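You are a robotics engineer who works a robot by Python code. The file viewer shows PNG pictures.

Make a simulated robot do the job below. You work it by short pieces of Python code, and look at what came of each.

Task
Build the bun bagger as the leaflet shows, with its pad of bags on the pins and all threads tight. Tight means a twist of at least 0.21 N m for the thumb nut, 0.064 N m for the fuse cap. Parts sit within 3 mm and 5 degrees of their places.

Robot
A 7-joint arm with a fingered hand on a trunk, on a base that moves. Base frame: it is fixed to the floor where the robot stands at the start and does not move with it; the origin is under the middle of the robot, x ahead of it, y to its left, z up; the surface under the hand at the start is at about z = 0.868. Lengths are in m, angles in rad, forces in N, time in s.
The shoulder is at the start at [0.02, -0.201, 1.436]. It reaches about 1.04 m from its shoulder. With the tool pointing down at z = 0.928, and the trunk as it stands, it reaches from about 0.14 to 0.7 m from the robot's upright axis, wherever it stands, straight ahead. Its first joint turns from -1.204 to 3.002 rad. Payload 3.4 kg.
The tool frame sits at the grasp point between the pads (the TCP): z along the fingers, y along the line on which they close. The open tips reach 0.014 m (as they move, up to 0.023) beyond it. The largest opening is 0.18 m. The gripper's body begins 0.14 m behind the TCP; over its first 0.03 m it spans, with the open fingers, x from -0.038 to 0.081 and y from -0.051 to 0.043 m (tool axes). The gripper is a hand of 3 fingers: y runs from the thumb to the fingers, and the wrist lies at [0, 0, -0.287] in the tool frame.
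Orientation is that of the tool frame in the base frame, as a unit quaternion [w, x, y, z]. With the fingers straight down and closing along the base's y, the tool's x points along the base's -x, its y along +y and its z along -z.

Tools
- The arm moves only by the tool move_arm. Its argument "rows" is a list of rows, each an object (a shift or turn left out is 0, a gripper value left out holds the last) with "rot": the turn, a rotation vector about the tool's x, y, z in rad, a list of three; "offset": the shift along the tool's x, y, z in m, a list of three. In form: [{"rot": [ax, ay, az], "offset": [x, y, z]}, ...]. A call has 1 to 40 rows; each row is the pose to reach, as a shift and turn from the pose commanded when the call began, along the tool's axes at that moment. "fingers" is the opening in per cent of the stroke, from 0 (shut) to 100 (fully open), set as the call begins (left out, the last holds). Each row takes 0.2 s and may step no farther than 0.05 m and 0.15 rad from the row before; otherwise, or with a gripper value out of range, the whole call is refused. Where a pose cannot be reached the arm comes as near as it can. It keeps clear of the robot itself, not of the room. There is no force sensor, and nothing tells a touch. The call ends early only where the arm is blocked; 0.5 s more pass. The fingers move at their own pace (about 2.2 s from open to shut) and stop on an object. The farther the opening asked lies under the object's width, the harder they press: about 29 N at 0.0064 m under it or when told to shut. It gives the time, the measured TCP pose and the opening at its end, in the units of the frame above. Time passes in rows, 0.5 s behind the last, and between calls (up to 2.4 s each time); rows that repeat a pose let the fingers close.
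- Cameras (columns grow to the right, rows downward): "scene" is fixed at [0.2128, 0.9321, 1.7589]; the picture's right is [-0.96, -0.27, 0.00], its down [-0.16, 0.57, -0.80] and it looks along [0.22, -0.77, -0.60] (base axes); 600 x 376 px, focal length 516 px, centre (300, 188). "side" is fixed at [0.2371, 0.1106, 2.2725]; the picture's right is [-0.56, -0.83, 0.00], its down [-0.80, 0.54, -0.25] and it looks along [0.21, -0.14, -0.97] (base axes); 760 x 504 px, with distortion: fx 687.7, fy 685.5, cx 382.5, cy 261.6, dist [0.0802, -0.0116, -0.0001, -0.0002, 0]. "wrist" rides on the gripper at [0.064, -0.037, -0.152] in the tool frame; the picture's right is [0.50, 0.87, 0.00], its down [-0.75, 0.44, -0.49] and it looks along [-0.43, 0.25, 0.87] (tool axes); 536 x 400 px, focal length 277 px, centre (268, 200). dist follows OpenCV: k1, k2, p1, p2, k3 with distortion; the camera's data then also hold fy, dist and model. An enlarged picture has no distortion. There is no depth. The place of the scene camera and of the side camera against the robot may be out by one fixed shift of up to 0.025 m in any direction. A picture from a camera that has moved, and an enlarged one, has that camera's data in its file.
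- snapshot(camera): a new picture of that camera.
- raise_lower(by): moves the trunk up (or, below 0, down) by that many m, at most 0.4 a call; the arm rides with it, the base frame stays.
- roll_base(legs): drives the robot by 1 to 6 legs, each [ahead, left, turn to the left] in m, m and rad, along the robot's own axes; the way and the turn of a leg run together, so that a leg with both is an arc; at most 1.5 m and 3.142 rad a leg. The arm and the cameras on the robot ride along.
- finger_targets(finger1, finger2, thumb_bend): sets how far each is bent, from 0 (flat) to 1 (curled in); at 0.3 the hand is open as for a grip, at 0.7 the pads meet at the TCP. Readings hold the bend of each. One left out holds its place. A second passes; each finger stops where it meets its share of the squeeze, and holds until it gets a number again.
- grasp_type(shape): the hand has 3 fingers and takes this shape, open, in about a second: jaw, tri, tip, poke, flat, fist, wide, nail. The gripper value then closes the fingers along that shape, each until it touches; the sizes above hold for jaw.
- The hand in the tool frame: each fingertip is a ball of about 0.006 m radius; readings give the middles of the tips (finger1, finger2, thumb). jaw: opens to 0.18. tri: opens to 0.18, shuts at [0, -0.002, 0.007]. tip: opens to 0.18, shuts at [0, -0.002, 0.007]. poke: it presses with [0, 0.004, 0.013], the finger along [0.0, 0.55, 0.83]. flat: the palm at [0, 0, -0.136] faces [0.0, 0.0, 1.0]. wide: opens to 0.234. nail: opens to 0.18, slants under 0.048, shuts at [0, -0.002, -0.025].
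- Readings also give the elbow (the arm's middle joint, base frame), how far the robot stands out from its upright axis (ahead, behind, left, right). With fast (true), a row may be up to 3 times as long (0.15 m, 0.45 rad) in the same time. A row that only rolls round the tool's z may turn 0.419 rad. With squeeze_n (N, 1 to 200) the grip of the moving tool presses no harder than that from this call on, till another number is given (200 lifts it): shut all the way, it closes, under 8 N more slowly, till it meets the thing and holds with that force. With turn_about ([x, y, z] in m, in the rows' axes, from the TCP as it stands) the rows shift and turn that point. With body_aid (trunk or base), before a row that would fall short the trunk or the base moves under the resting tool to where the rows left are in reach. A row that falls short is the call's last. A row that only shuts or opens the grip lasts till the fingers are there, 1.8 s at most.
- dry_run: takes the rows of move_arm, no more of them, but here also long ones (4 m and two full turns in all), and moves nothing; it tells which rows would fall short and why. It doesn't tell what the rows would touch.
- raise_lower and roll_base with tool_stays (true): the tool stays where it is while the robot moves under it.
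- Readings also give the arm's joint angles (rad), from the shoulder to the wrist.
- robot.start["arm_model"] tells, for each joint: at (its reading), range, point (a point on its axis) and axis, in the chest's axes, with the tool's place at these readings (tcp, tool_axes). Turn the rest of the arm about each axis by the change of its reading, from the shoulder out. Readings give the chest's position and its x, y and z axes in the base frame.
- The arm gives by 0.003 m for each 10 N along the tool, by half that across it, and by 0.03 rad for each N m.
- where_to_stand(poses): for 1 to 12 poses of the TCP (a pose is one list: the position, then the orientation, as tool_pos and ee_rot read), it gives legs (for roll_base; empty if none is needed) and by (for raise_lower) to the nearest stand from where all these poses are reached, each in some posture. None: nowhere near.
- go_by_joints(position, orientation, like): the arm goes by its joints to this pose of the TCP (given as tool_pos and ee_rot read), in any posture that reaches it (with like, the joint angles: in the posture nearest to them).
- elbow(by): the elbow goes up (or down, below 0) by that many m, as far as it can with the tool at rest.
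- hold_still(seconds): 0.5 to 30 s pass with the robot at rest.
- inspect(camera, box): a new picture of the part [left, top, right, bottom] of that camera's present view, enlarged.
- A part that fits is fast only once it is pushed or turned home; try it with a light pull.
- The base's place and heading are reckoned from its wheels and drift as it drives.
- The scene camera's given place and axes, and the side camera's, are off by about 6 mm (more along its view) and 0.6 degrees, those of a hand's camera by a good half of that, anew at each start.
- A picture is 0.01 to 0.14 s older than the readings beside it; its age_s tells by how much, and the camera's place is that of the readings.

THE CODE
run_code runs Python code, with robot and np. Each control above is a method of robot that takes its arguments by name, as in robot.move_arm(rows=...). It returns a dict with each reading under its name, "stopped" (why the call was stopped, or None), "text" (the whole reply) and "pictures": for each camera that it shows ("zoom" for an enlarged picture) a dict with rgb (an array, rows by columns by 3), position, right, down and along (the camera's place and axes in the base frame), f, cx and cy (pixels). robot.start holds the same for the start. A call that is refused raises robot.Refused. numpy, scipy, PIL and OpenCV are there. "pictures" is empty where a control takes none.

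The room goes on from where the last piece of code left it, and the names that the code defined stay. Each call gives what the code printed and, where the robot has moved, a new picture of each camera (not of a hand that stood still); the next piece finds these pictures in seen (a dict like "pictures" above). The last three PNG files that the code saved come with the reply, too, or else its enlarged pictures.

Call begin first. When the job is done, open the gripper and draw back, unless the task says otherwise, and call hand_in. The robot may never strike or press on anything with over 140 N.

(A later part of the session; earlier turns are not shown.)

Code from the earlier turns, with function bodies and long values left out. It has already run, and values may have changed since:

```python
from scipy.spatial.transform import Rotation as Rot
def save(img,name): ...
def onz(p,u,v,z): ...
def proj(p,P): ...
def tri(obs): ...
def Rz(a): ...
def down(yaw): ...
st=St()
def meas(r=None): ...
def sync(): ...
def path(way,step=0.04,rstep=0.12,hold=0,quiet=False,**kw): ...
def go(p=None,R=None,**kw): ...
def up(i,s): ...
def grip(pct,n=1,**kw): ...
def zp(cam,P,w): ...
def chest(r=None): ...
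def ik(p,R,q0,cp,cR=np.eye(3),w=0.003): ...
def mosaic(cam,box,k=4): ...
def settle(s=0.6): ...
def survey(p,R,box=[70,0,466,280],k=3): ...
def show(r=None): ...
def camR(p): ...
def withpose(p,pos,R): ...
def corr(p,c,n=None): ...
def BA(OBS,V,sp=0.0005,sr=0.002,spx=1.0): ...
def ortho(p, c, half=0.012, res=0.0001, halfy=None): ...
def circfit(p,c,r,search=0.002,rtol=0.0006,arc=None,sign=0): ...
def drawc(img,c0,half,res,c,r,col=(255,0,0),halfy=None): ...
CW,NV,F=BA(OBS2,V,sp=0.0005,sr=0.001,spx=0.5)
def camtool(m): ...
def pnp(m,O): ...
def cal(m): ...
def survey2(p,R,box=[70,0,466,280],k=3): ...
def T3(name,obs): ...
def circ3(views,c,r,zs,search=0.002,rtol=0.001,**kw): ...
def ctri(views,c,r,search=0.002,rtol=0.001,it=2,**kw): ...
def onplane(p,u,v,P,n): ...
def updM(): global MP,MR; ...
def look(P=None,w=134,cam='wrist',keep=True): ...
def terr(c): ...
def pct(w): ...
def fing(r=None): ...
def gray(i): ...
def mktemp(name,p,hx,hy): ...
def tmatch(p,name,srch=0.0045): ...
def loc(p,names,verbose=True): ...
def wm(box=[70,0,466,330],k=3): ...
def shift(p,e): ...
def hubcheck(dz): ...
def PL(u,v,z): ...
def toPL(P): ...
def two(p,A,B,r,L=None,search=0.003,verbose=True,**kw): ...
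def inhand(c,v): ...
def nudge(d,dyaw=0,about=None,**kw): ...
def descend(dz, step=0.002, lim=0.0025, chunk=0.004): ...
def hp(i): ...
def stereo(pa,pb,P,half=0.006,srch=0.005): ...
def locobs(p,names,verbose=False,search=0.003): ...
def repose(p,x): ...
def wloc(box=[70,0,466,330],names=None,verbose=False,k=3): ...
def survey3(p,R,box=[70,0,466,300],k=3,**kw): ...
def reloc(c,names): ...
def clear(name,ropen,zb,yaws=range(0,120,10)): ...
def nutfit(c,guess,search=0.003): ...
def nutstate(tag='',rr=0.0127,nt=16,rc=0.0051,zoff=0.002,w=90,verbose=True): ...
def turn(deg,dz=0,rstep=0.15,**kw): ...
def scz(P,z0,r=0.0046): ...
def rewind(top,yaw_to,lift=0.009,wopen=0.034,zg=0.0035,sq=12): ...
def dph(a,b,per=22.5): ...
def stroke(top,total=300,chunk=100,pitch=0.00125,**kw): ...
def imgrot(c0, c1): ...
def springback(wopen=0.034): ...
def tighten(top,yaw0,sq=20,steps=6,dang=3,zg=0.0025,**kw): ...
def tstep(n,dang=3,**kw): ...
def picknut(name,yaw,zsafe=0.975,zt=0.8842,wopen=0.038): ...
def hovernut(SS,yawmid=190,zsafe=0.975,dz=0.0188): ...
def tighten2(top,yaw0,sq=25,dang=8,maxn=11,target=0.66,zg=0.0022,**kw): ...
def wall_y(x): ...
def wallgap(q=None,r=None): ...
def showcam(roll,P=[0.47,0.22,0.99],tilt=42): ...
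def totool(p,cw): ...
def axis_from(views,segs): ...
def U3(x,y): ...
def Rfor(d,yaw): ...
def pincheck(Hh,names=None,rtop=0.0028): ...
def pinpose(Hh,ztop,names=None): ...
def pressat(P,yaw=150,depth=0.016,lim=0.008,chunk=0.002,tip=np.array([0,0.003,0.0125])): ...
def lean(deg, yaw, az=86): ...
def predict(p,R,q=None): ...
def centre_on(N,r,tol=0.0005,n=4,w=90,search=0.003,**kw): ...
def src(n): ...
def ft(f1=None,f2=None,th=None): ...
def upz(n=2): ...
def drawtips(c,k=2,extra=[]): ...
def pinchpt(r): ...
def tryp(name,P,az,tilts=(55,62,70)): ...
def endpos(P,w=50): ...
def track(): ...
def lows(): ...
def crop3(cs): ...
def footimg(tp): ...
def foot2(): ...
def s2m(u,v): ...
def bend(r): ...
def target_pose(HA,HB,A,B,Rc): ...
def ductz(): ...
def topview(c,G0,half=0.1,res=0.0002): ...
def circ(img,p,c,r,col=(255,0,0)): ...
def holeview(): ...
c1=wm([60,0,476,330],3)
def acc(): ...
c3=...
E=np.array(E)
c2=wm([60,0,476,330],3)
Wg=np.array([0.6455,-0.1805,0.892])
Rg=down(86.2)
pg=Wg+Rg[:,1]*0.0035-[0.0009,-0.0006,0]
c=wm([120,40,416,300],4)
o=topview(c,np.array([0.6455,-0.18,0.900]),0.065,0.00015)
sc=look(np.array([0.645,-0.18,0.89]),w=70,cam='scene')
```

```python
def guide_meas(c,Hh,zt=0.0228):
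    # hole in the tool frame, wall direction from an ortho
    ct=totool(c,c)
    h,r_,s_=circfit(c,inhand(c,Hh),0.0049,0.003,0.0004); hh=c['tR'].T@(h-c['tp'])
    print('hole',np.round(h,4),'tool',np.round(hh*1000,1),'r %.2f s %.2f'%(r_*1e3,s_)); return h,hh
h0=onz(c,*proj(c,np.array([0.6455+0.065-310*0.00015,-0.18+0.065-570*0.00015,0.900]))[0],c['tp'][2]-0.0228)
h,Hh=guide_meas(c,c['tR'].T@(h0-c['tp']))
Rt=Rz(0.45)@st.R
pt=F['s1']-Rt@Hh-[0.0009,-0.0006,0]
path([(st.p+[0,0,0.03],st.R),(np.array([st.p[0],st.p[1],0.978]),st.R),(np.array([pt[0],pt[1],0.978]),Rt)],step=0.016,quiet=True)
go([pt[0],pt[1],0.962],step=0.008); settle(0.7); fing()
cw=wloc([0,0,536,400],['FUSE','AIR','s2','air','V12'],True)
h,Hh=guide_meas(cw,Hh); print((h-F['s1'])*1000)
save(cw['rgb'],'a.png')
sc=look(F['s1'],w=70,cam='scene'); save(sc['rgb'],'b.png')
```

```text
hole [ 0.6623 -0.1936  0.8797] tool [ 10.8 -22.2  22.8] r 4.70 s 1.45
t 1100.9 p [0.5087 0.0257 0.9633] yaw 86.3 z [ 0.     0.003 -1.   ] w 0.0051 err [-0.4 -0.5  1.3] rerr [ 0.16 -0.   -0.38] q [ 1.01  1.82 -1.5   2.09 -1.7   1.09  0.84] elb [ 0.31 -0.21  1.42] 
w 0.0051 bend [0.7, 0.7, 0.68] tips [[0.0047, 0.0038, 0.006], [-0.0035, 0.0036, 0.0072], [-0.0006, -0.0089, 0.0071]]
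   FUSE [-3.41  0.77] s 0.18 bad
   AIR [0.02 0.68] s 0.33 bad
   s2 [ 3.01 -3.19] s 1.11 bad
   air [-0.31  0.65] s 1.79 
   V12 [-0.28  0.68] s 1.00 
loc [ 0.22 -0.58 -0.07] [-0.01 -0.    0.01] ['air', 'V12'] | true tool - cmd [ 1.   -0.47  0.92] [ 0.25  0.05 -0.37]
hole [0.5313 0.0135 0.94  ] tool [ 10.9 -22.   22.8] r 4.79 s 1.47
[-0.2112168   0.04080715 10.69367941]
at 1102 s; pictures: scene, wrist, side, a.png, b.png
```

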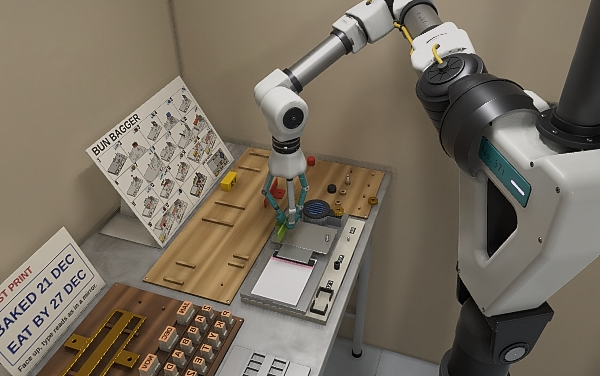

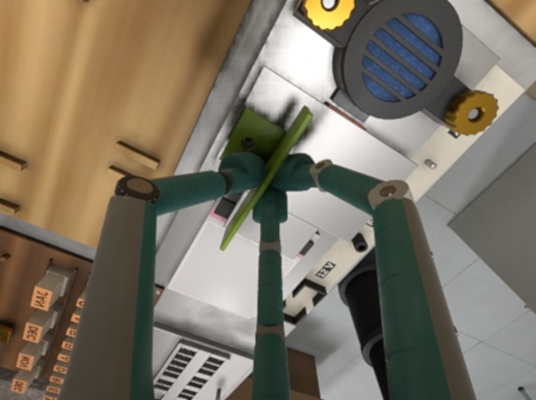

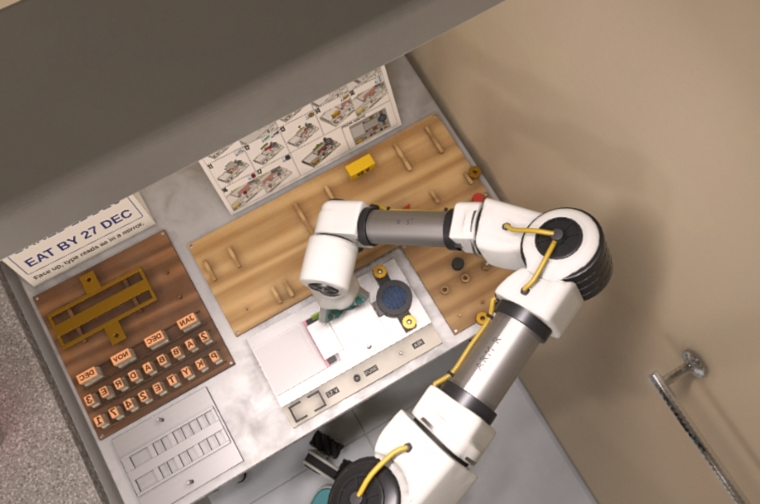

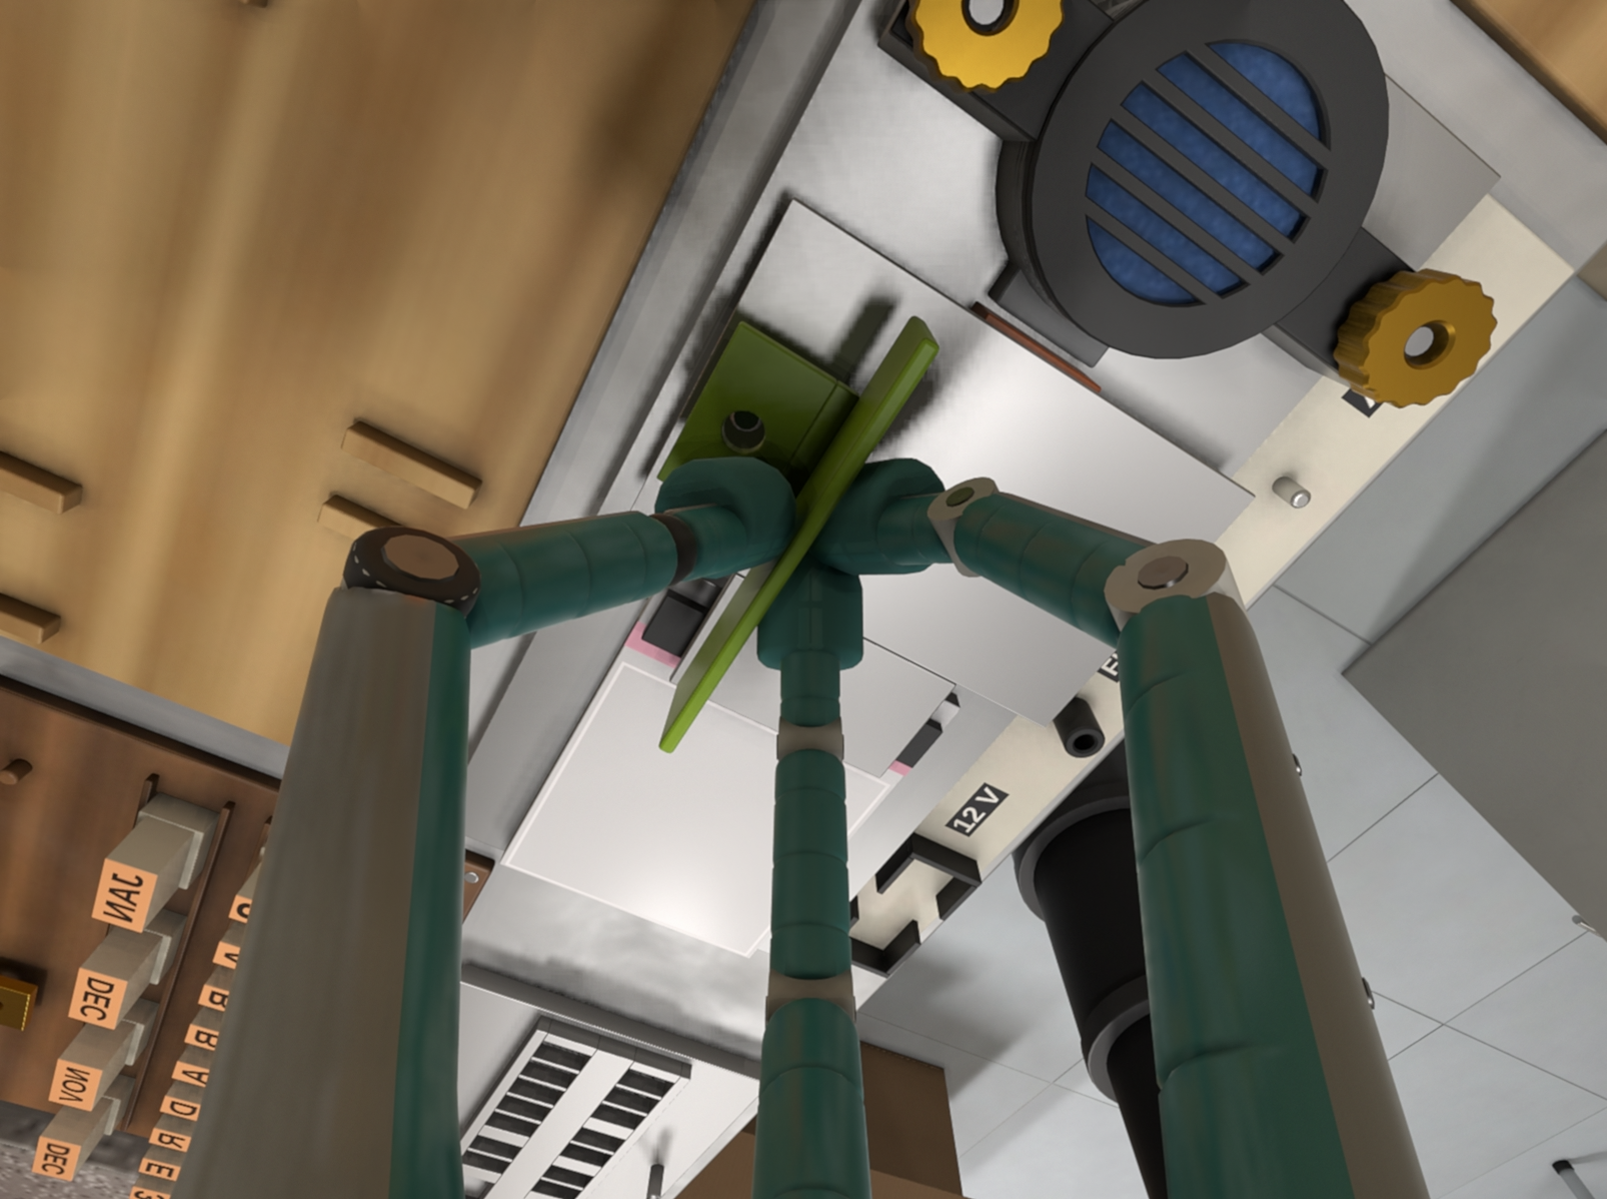

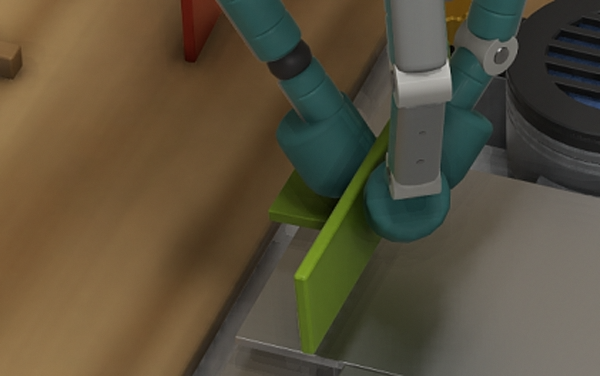

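```python
nudge([0.0002,0,-0.005],step=0.002,quiet=True); settle(0.5)
z=look(F['s1'],w=30); a_=z['rgb']
descend(0.007,step=0.001,lim=0.0025,chunk=0.0035)
z=look(F['s1'],w=30); save(np.hstack([a_,z['rgb']]),'a.png')
sc=look(F['s1'],w=70,cam='scene'); save(sc['rgb'],'b.png')
```

```text
z cmd 0.9535 held up -1.3 mm, xy err [1.  0.3] rot [ 0.08  0.17 -0.37] w 0.0043
  z cmd 0.9500 held up -0.0 mm, xy err [0.9 0. ] rot [ 0.13  0.1  -0.41] w 0.0038
at 1105 s; pictures: scene, wrist, side, a.png, b.png
```

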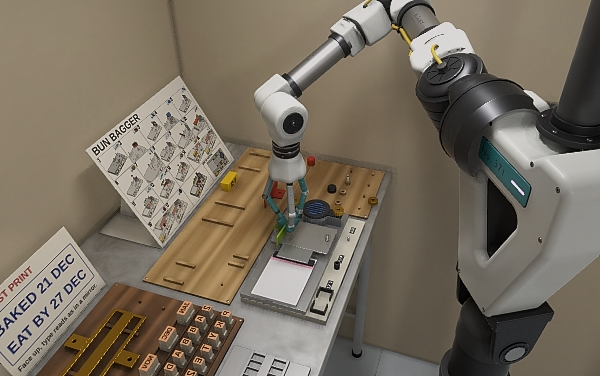

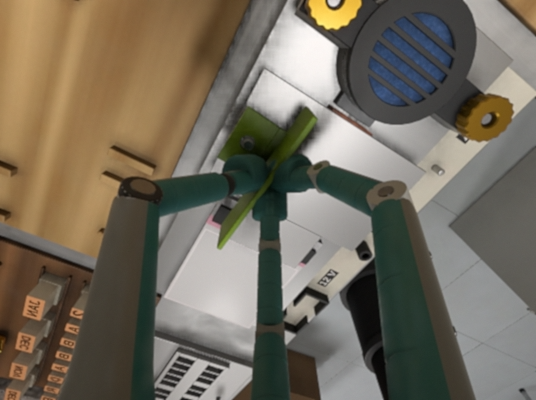

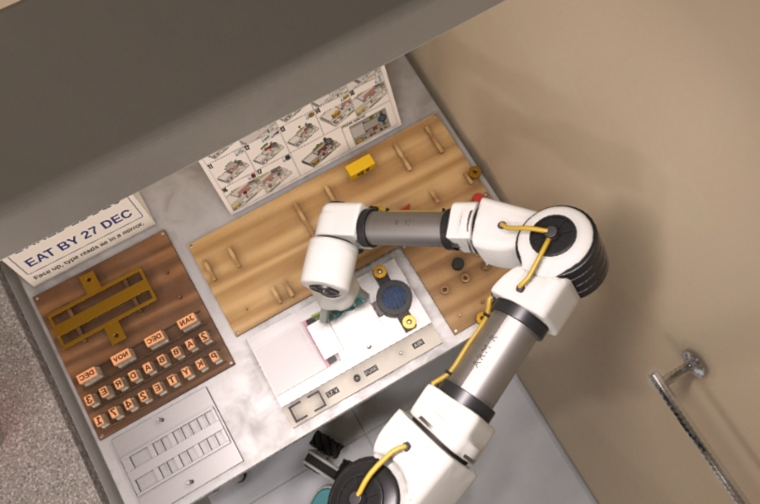

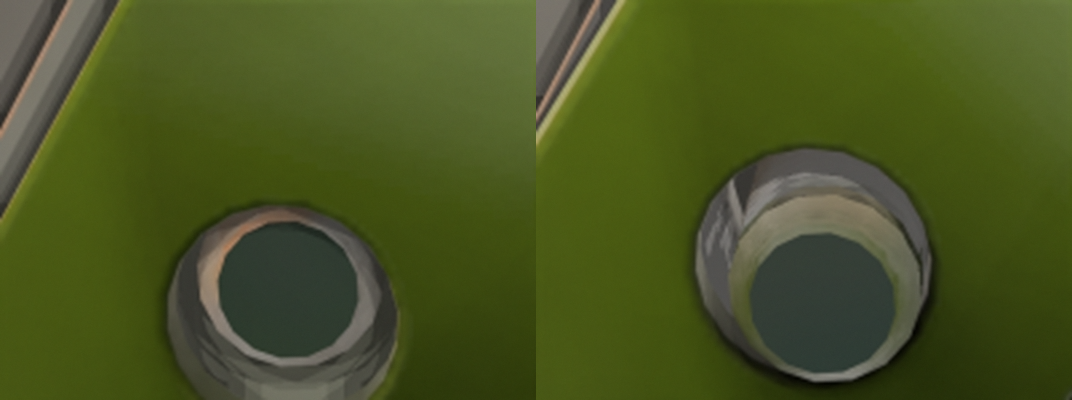

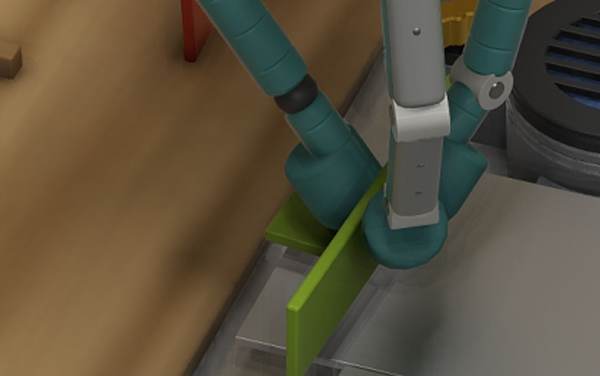

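```python
nudge([-0.0003,0,0],quiet=True)
descend(0.0125,step=0.0012,lim=0.002,chunk=0.0025); fing()
cw=wloc([0,0,536,400],['air','V12','s1'],True)
save(ortho(cw,np.array([0.515,0.025,0.9355]),0.04,0.00015,0.075),'a.png')
sc=look(F['s1'],w=70,cam='scene'); save(sc['rgb'],'b.png')
```

```text
z cmd 0.9475 held up 0.2 mm, xy err [1.3 0.5] rot [ 0.17  0.05 -0.34] w 0.0029
  z cmd 0.9450 held up 1.1 mm, xy err [-0.  -0.6] rot [ 0.19  0.24 -0.44] w 0.0028
  z cmd 0.9425 held up 1.8 mm, xy err [-0.8  0.3] rot [ 0.19  0.12 -0.32] w 0.003
  z cmd 0.9400 held up 0.3 mm, xy err [0.7 0.7] rot [ 0.16  0.1  -0.32] w 0.003
  z cmd 0.9375 held up 1.4 mm, xy err [1.3 0.8] rot [ 0.19  0.14 -0.32] w 0.003
w 0.003 bend [0.71, 0.71, 0.69] tips [[0.003, 0.0029, 0.0059], [-0.0029, 0.002, 0.0057], [0.0004, -0.0047, 0.0058]]
   air [0.49 0.79] s 1.69 
   V12 [0.58 0.76] s 1.00 
   s1 [0.71 1.32] s 1.86 
loc [-0.7  -1.23 -0.29] [ 0.06  0.02 -0.07] ['air', 'V12', 's1'] | true tool - cmd [ 0.59 -0.23  1.16] [ 0.24  0.17 -0.39]
at 1110 s; pictures: scene, wrist, side, a.png, b.png
```

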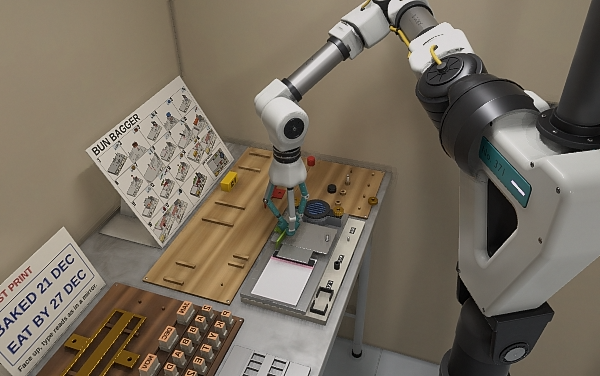

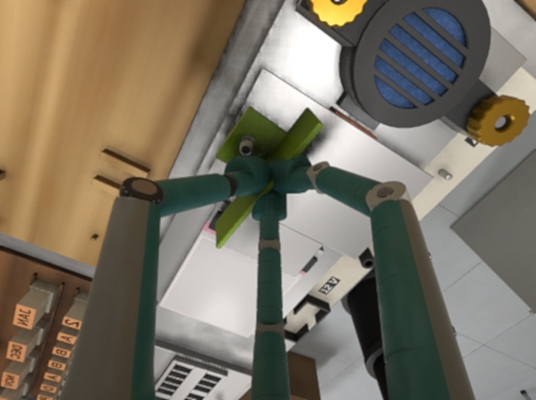

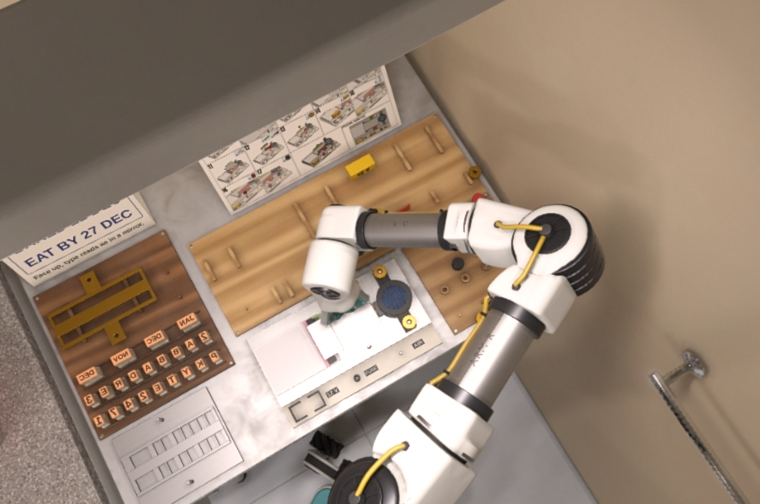

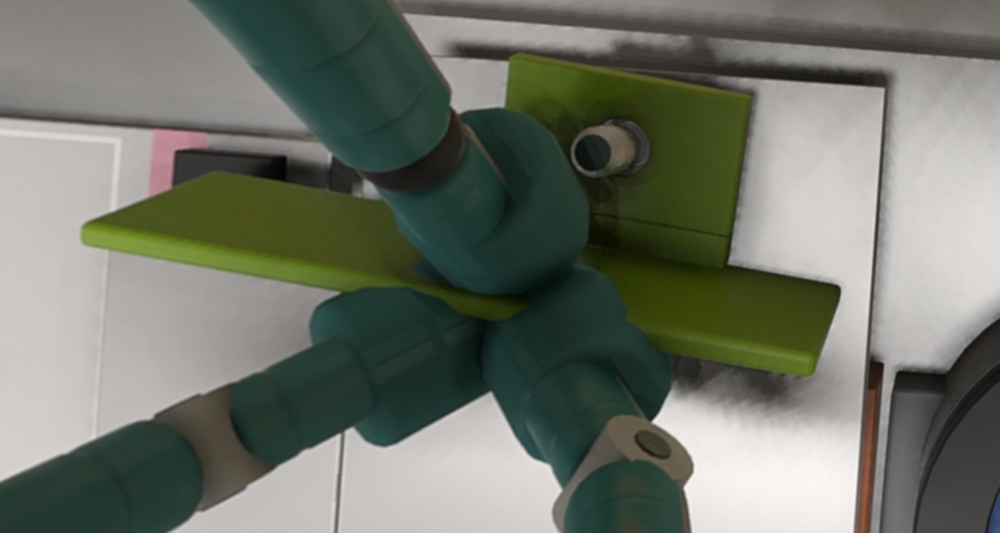

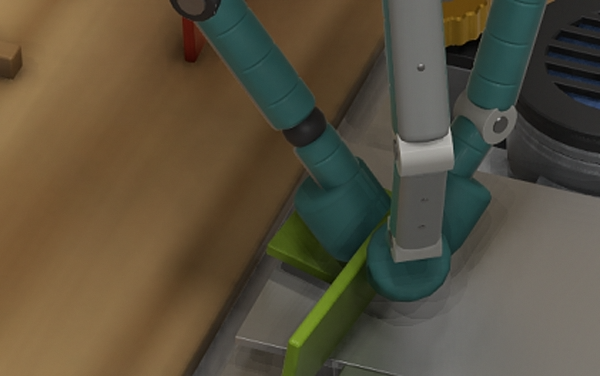

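```python
grip(9,n=5); settle(0.6); fing()
z=wm([150,60,386,270],4); save(z['rgb'],'c.png')
go(st.p+[0,0,0.024],step=0.005,quiet=True); go(st.p+[-0.02,0.0,0.02],fingers=35,quiet=True); settle(0.7)
cw=wloc([0,0,536,400],['air','V12','s1','s2','AIR','FUSE'],False)
sc=look(F['s1']+[-0.01,0.01,0],w=80,cam='scene'); save(sc['rgb'],'b.png')
save(np.vstack([ortho(c,np.array([0.515,0.025,0.9355]),0.04,0.00015,0.075) for c in (cw,sc)]),'a.png')
```

```text
w 0.017 bend [0.66, 0.67, 0.66] tips [[0.0116, 0.0072, 0.0076], [-0.0122, 0.0069, 0.0065], [0.0004, -0.0151, 0.0069]]
loc [ 0.89 -0.69  0.55] [ 0.    0.02 -0.01] ['V12', 's1', 's2', 'FUSE'] | true tool - cmd [ 0.98 -0.87  0.08] [ 0.09  0.1  -0.42]
at 1116 s; pictures: scene, wrist, side, c.png, b.png, a.png
```

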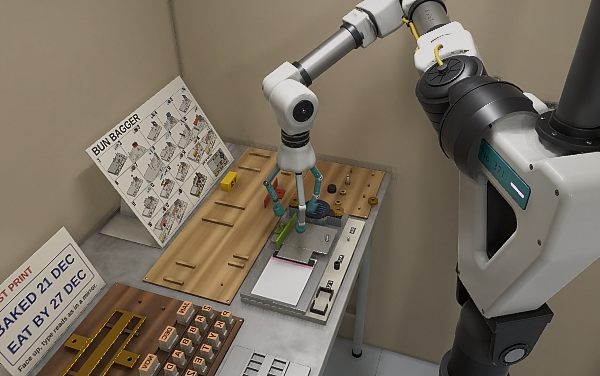

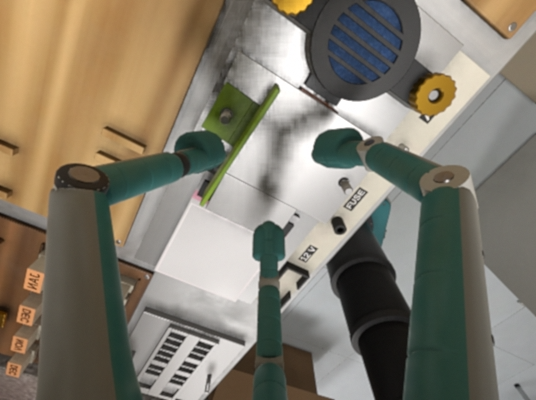

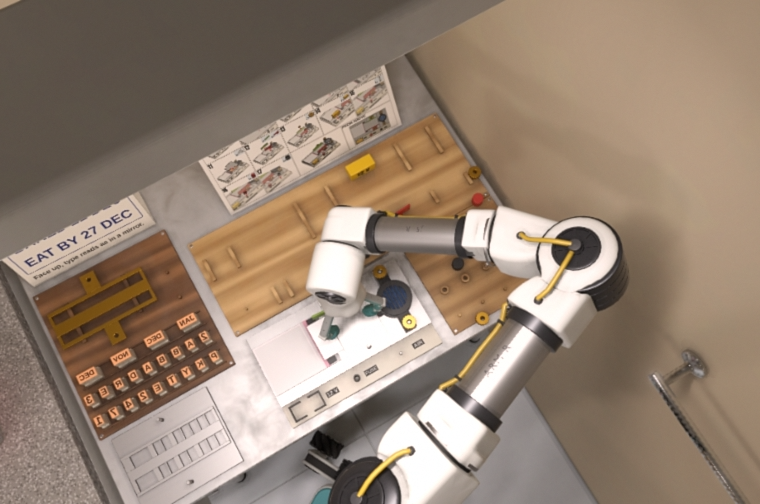

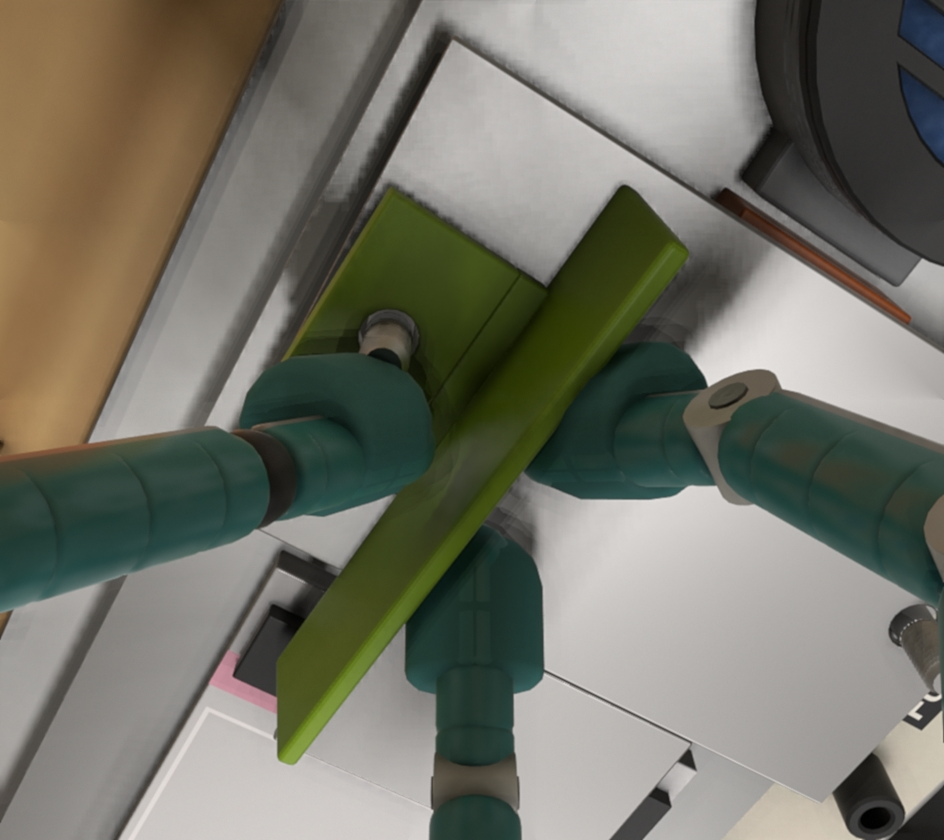

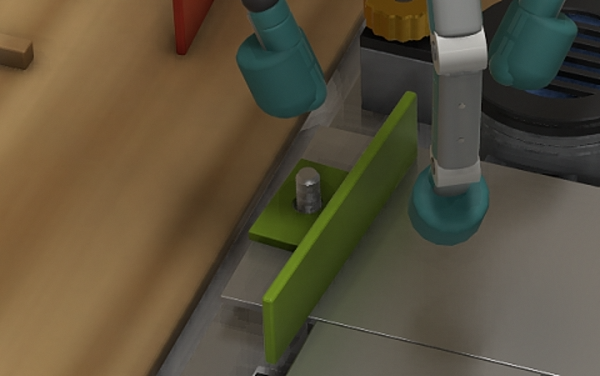

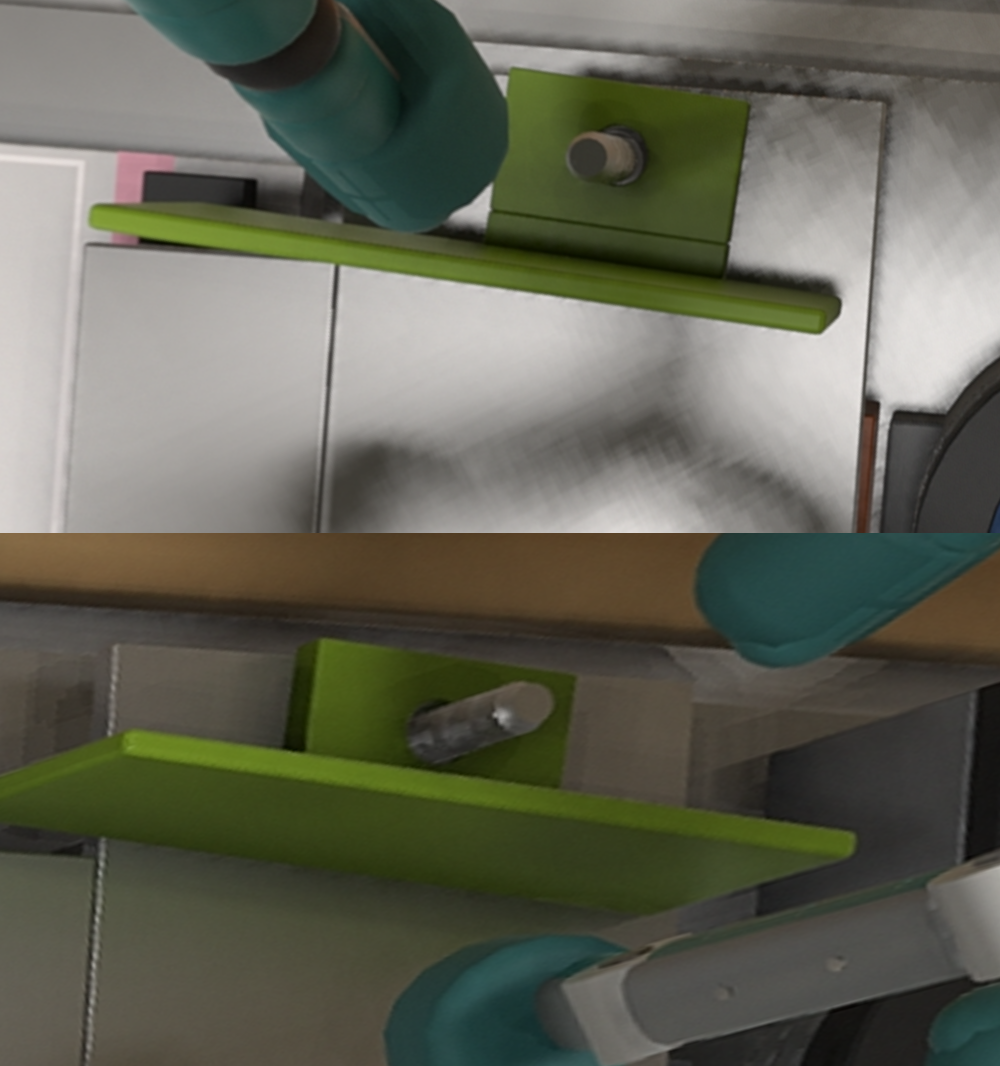

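```python
def o2w(c0,half,halfy,res,px,py): return np.array([c0[0]+half-py*res,c0[1]+halfy-px*res,c0[2]])
def trio(views,c0,half,halfy,res,pts):
    X,e=tri([(v,*proj(v,o2w(c0,half,halfy,res,*p))[0]) for v,p in zip(views,pts)]); print(np.round(X,4),np.round(toPL(X)[:2]*1000,1),[list(map(float,x)) for x in e]); return X
c0=np.array([0.515,0.025,0.9355])
for pts in ([(512,68),(320,107)],[(749,101),(575,144)],[(92,213),(122,209)],[(826,321),(856,310)]):
    trio([cw,sc],c0,0.04,0.075,0.00015,pts)
print(toPL(F['s1']),toPL(F['s2']))
z=look(F['s1']+[-0.005,0.02,-0.012],w=40,cam='scene'); save(up(z['rgb'],2),'a.png')
```

```text
[0.5468 0.0301 0.915 ] [ 71.6 107.7] [[-0.0, -0.0], [0.0, 0.0]]
[ 0.5413 -0.0091  0.9149] [69.2 68.1] [[0.4, 0.1], [-0.3, -0.0]]
[0.5229 0.0844 0.9381] [ 43.3 159.9] [[0.7, 0.1], [-0.6, -0.1]]
[ 0.5072 -0.0243  0.9391] [36.4 50.3] [[-0.2, -0.0], [0.1, -0.0]]
[0.05758659 0.08983239 0.9293485 ] [-0.05798222  0.08975264  0.9296895 ]
at 1116 s; pictures: a.png
```

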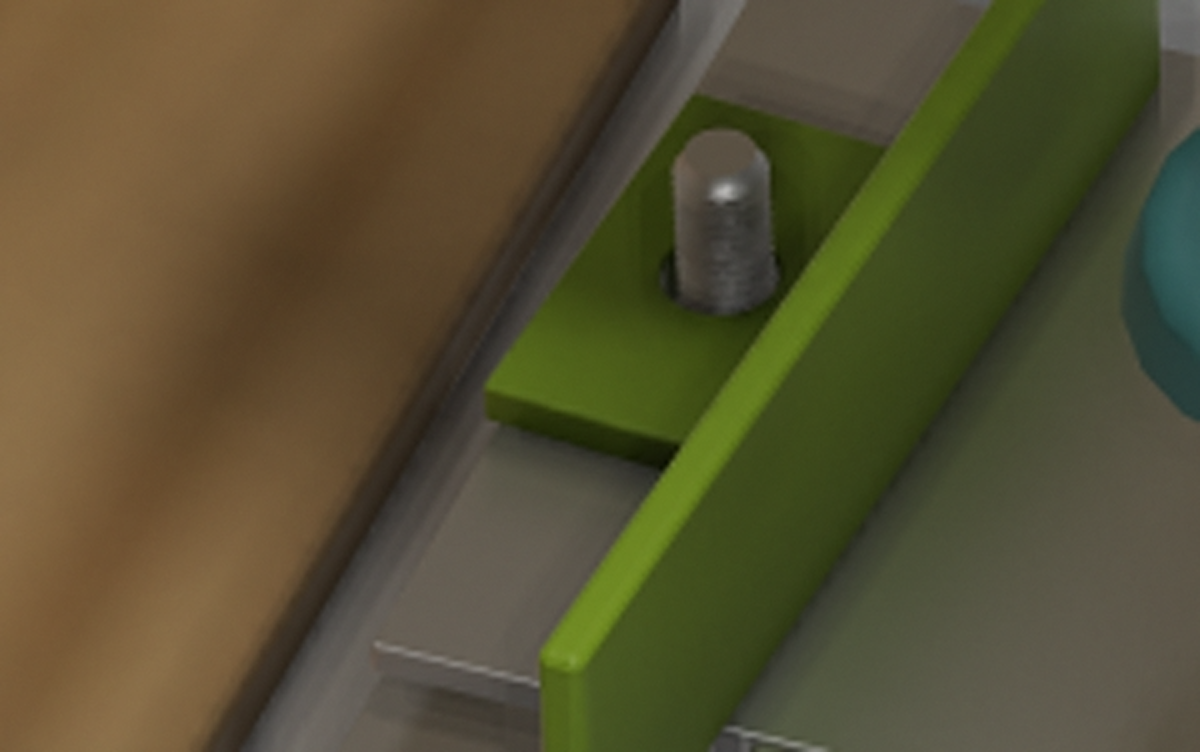

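```python
Wr=np.array([0.6187,-0.168,0.8945]); Rr=down(90.3)
pr=Wr+[0.001,0,0]-[0.0009,-0.0006,0]
path([(np.array([st.p[0],st.p[1],0.985]),st.R),(np.array([pr[0],pr[1],0.985]),Rr),(np.array([pr[0],pr[1],0.935]),Rr)],quiet=True,squeeze_n=5,fingers=15)
ft(bend(0.024),bend(0.024),bend(0.0115))
go([pr[0],pr[1],0.913],Rr,step=0.01); settle(0.8); fing()
c=wm([120,40,416,300],4)
o=topview(c,np.array([0.6187,-0.168,0.8945]),0.065,0.00015)
save(o,'a.png'); print(upz()); print(circfit(c,F['redH'],0.005,0.003))
```

```text
bend [0.62, 0.62, 0.67] [[21.9, 12.8, 6.8], [-20.7, 12.2, 6.8], [-0.4, -13.3, 7.7]] None
t 1121.5 p [ 0.6182 -0.1675  0.9134] yaw 90.2 z [-0.001 -0.004 -1.   ] w 0.0179 err [-0.6 -0.1  0.4] rerr [-0.24  0.08 -0.14] q [ 1.    1.77 -1.65  1.42 -1.35  0.96  0.05] elb [ 0.32 -0.21  1.4 ] 
w 0.0179 bend [0.62, 0.62, 0.68] tips [[0.0219, 0.0128, 0.0068], [-0.0207, 0.0122, 0.0068], [-0.0004, -0.0133, 0.0077]]
[ 0.00017326 -0.00157526  0.00024046]
(array([ 0.5982105 , -0.17743749,  0.8715    ]), np.float64(0.005077633686767256), np.float64(0.9731347560882568))
at 1122 s; pictures: scene, wrist, side, a.png
```

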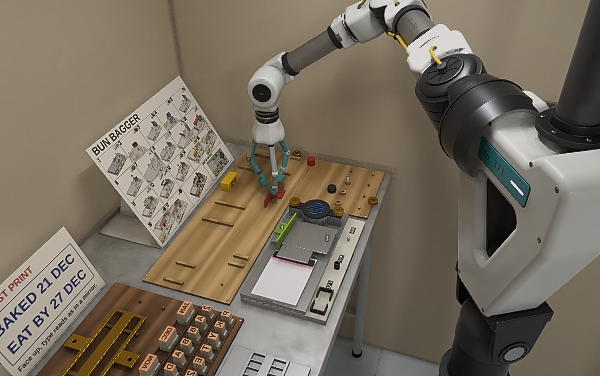

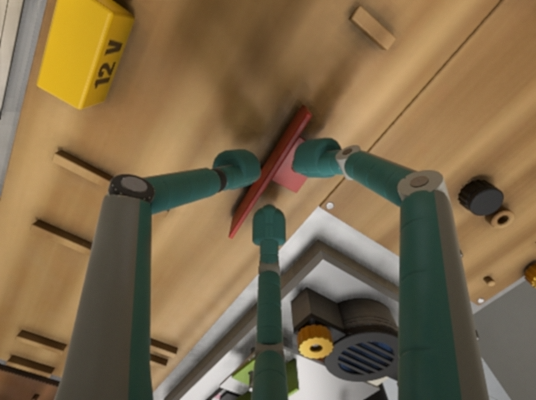

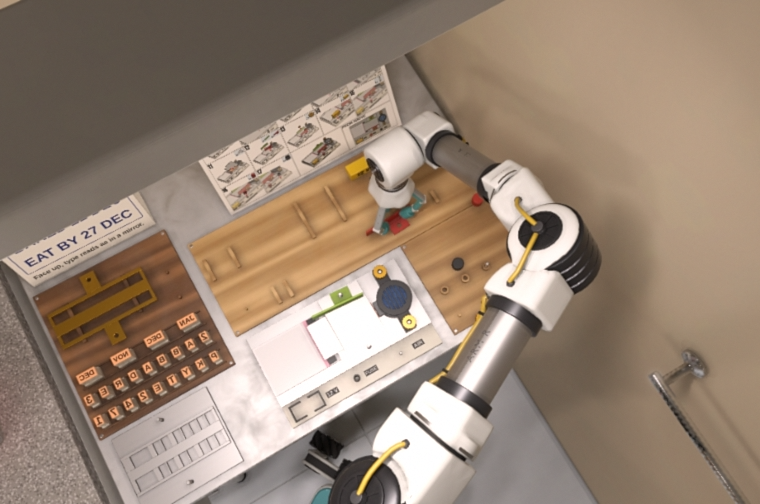

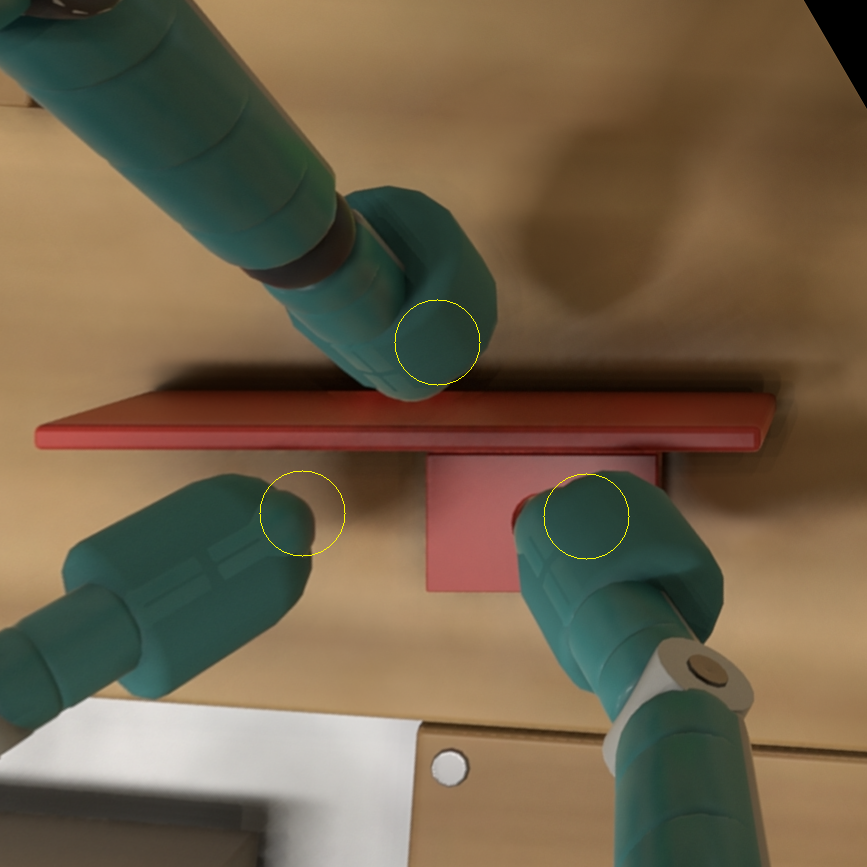

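```python
nudge([-0.0004,-0.012,0],quiet=True)
descend(0.018,step=0.004,lim=0.002,chunk=0.009)
ft(bend(0.0175),bend(0.0175),None); ft(None,None,0.715); settle(0.6); fing()
nudge([0,0,0.008],step=0.002); settle(0.6); fing()
c=wm([120,40,416,300],4)
o=topview(c,np.array([0.6187,-0.172,0.9025]),0.065,0.00015)
save(o,'a.png')
sc=look(np.array([0.619,-0.17,0.89]),w=70,cam='scene'); save(sc['rgb'],'b.png')
```

```text
z cmd 0.9040 held up 0.6 mm, xy err [ 1.7 -1.1] rot [-0.27 -0.08 -0.18] w 0.0179
  z cmd 0.8950 held up -1.5 mm, xy err [ 0.9 -2.5] rot [-0.25 -0.03 -0.08] w 0.0179
bend [0.65, 0.65, 0.68] [[15.4, 9.0, 6.8], [-15.1, 8.5, 7.1], [-0.4, -13.3, 7.7]] None
bend [0.65, 0.65, 0.71] [[15.8, 8.9, 7.3], [-15.7, 10.2, 7.5], [0.4, -4.2, 6.0]] None
w 0.0051 bend [0.65, 0.65, 0.71] tips [[0.0155, 0.0087, 0.0069], [-0.0171, 0.0088, 0.007], [-0.0006, -0.0048, 0.0071]]
t 1128.8 p [ 0.618  -0.1813  0.903 ] yaw 90.2 z [ 0.    -0.006 -1.   ] w 0.0051 err [-0.4 -1.9  0. ] rerr [-0.32 -0.   -0.14] q [ 0.99  1.76 -1.66  1.39 -1.32  0.94  0.01] elb [ 0.32 -0.21  1.4 ] 
w 0.0051 bend [0.65, 0.65, 0.71] tips [[0.0155, 0.0087, 0.0069], [-0.0171, 0.0088, 0.007], [-0.0006, -0.0048, 0.0071]]
at 1129 s; pictures: scene, wrist, side, a.png, b.png
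```

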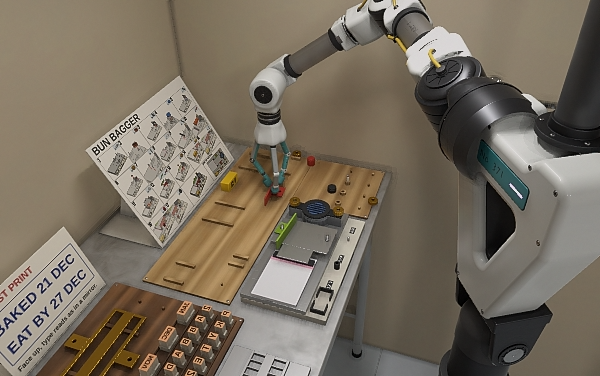

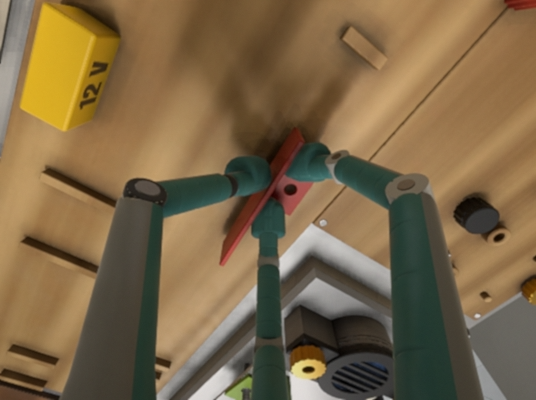

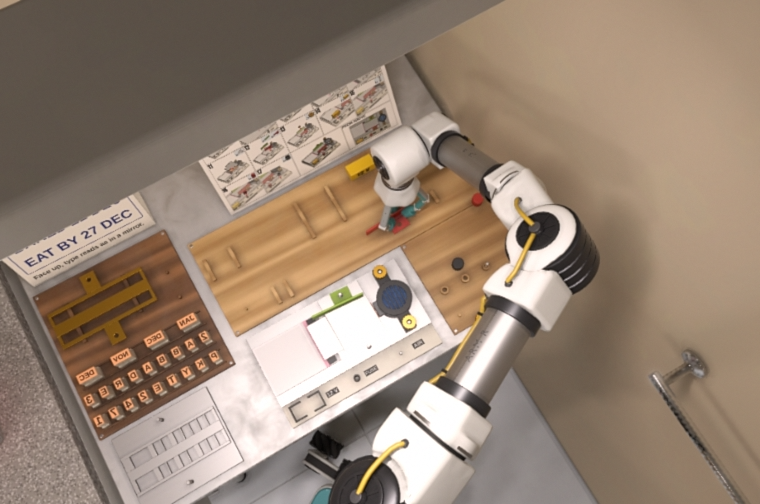

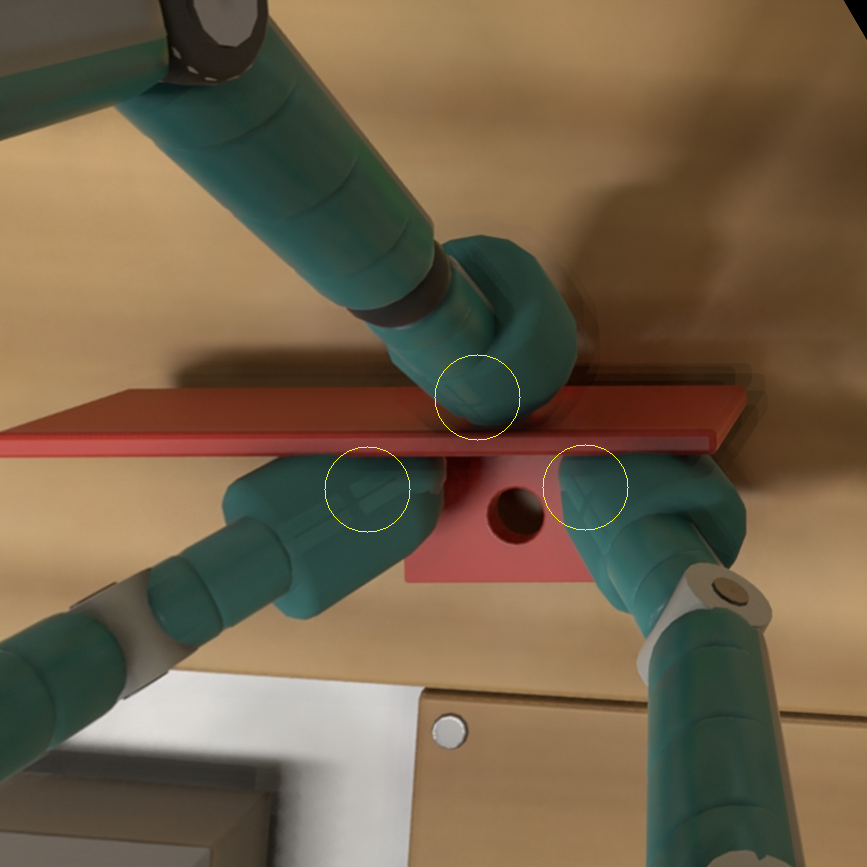

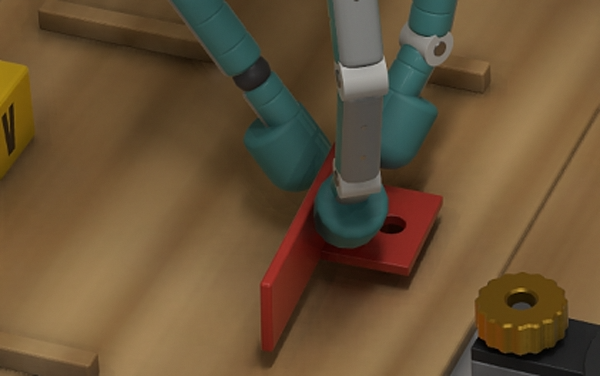

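```python
h0=onz(c,*proj(c,np.array([0.6187+0.065-515*0.00015,-0.172+0.065-516*0.00015,0.9025]))[0],c['tp'][2]-0.024)
h,Hh=guide_meas(c,c['tR'].T@(h0-c['tp']))
Rt=Rz(-5.1)@st.R
pt=F['s2']-Rt@Hh-[0.0009,-0.0006,0]
path([(st.p+[0,0,0.03],st.R),(np.array([st.p[0],st.p[1],0.985]),st.R),(np.array([pt[0],pt[1],0.985]),Rt)],step=0.016,quiet=True)
go([pt[0],pt[1],0.965],step=0.008); settle(0.7); fing()
cw=wloc([0,0,536,400],['FUSE','AIR','s1','air','V12'],True)
h,Hh=guide_meas(cw,Hh); print((h-F['s2'])*1000)
sc=look(F['s2']+[0.015,0.01,0.015],w=80,cam='scene'); save(sc['rgb'],'b.png')
c0=np.array([0.43,0.035,0.9645])
save(np.vstack([ortho(c,c0,0.04,0.00015,0.075) for c in (cw,sc)]),'a.png')
```

```text
hole [ 0.5985 -0.1753  0.8794] tool [-4.1 20.7 24. ] r 4.85 s 2.08
t 1136.2 p [0.4357 0.0167 0.9642] yaw 85.1 z [ 0.001 -0.004 -1.   ] w 0.0051 err [ 0.  -0.8 -0.8] rerr [-0.25 -0.07 -0.14] q [ 0.98  1.98 -1.55  2.29 -1.77  1.03  0.92] elb [ 0.25 -0.22  1.45] 
w 0.0049 bend [0.65, 0.65, 0.71] tips [[0.0155, 0.0087, 0.0069], [-0.0171, 0.0088, 0.007], [-0.0006, -0.0048, 0.0071]]
   FUSE [-0.31 -1.49] s 0.70 bad
   AIR [-0.32 -0.81] s 0.92 
   s1 [-1.19 -1.14] s 1.87 
   air [-0.34 -0.93] s 2.01 
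   V12 [0. 0.] s 0.00 bad
loc [0.77 0.75 1.06] [ 0.01 -0.   -0.02] ['AIR', 's1', 'air'] | true tool - cmd [ 0.92 -0.4  -0.59] [-0.28  0.05 -0.08]
hole [0.4167 0.0225 0.9404] tool [-3.9 20.3 24. ] r 4.79 s 1.44
[ 0.37739736 -0.16739643 10.75100412]
at 1137 s; pictures: scene, wrist, side, b.png, a.png
```

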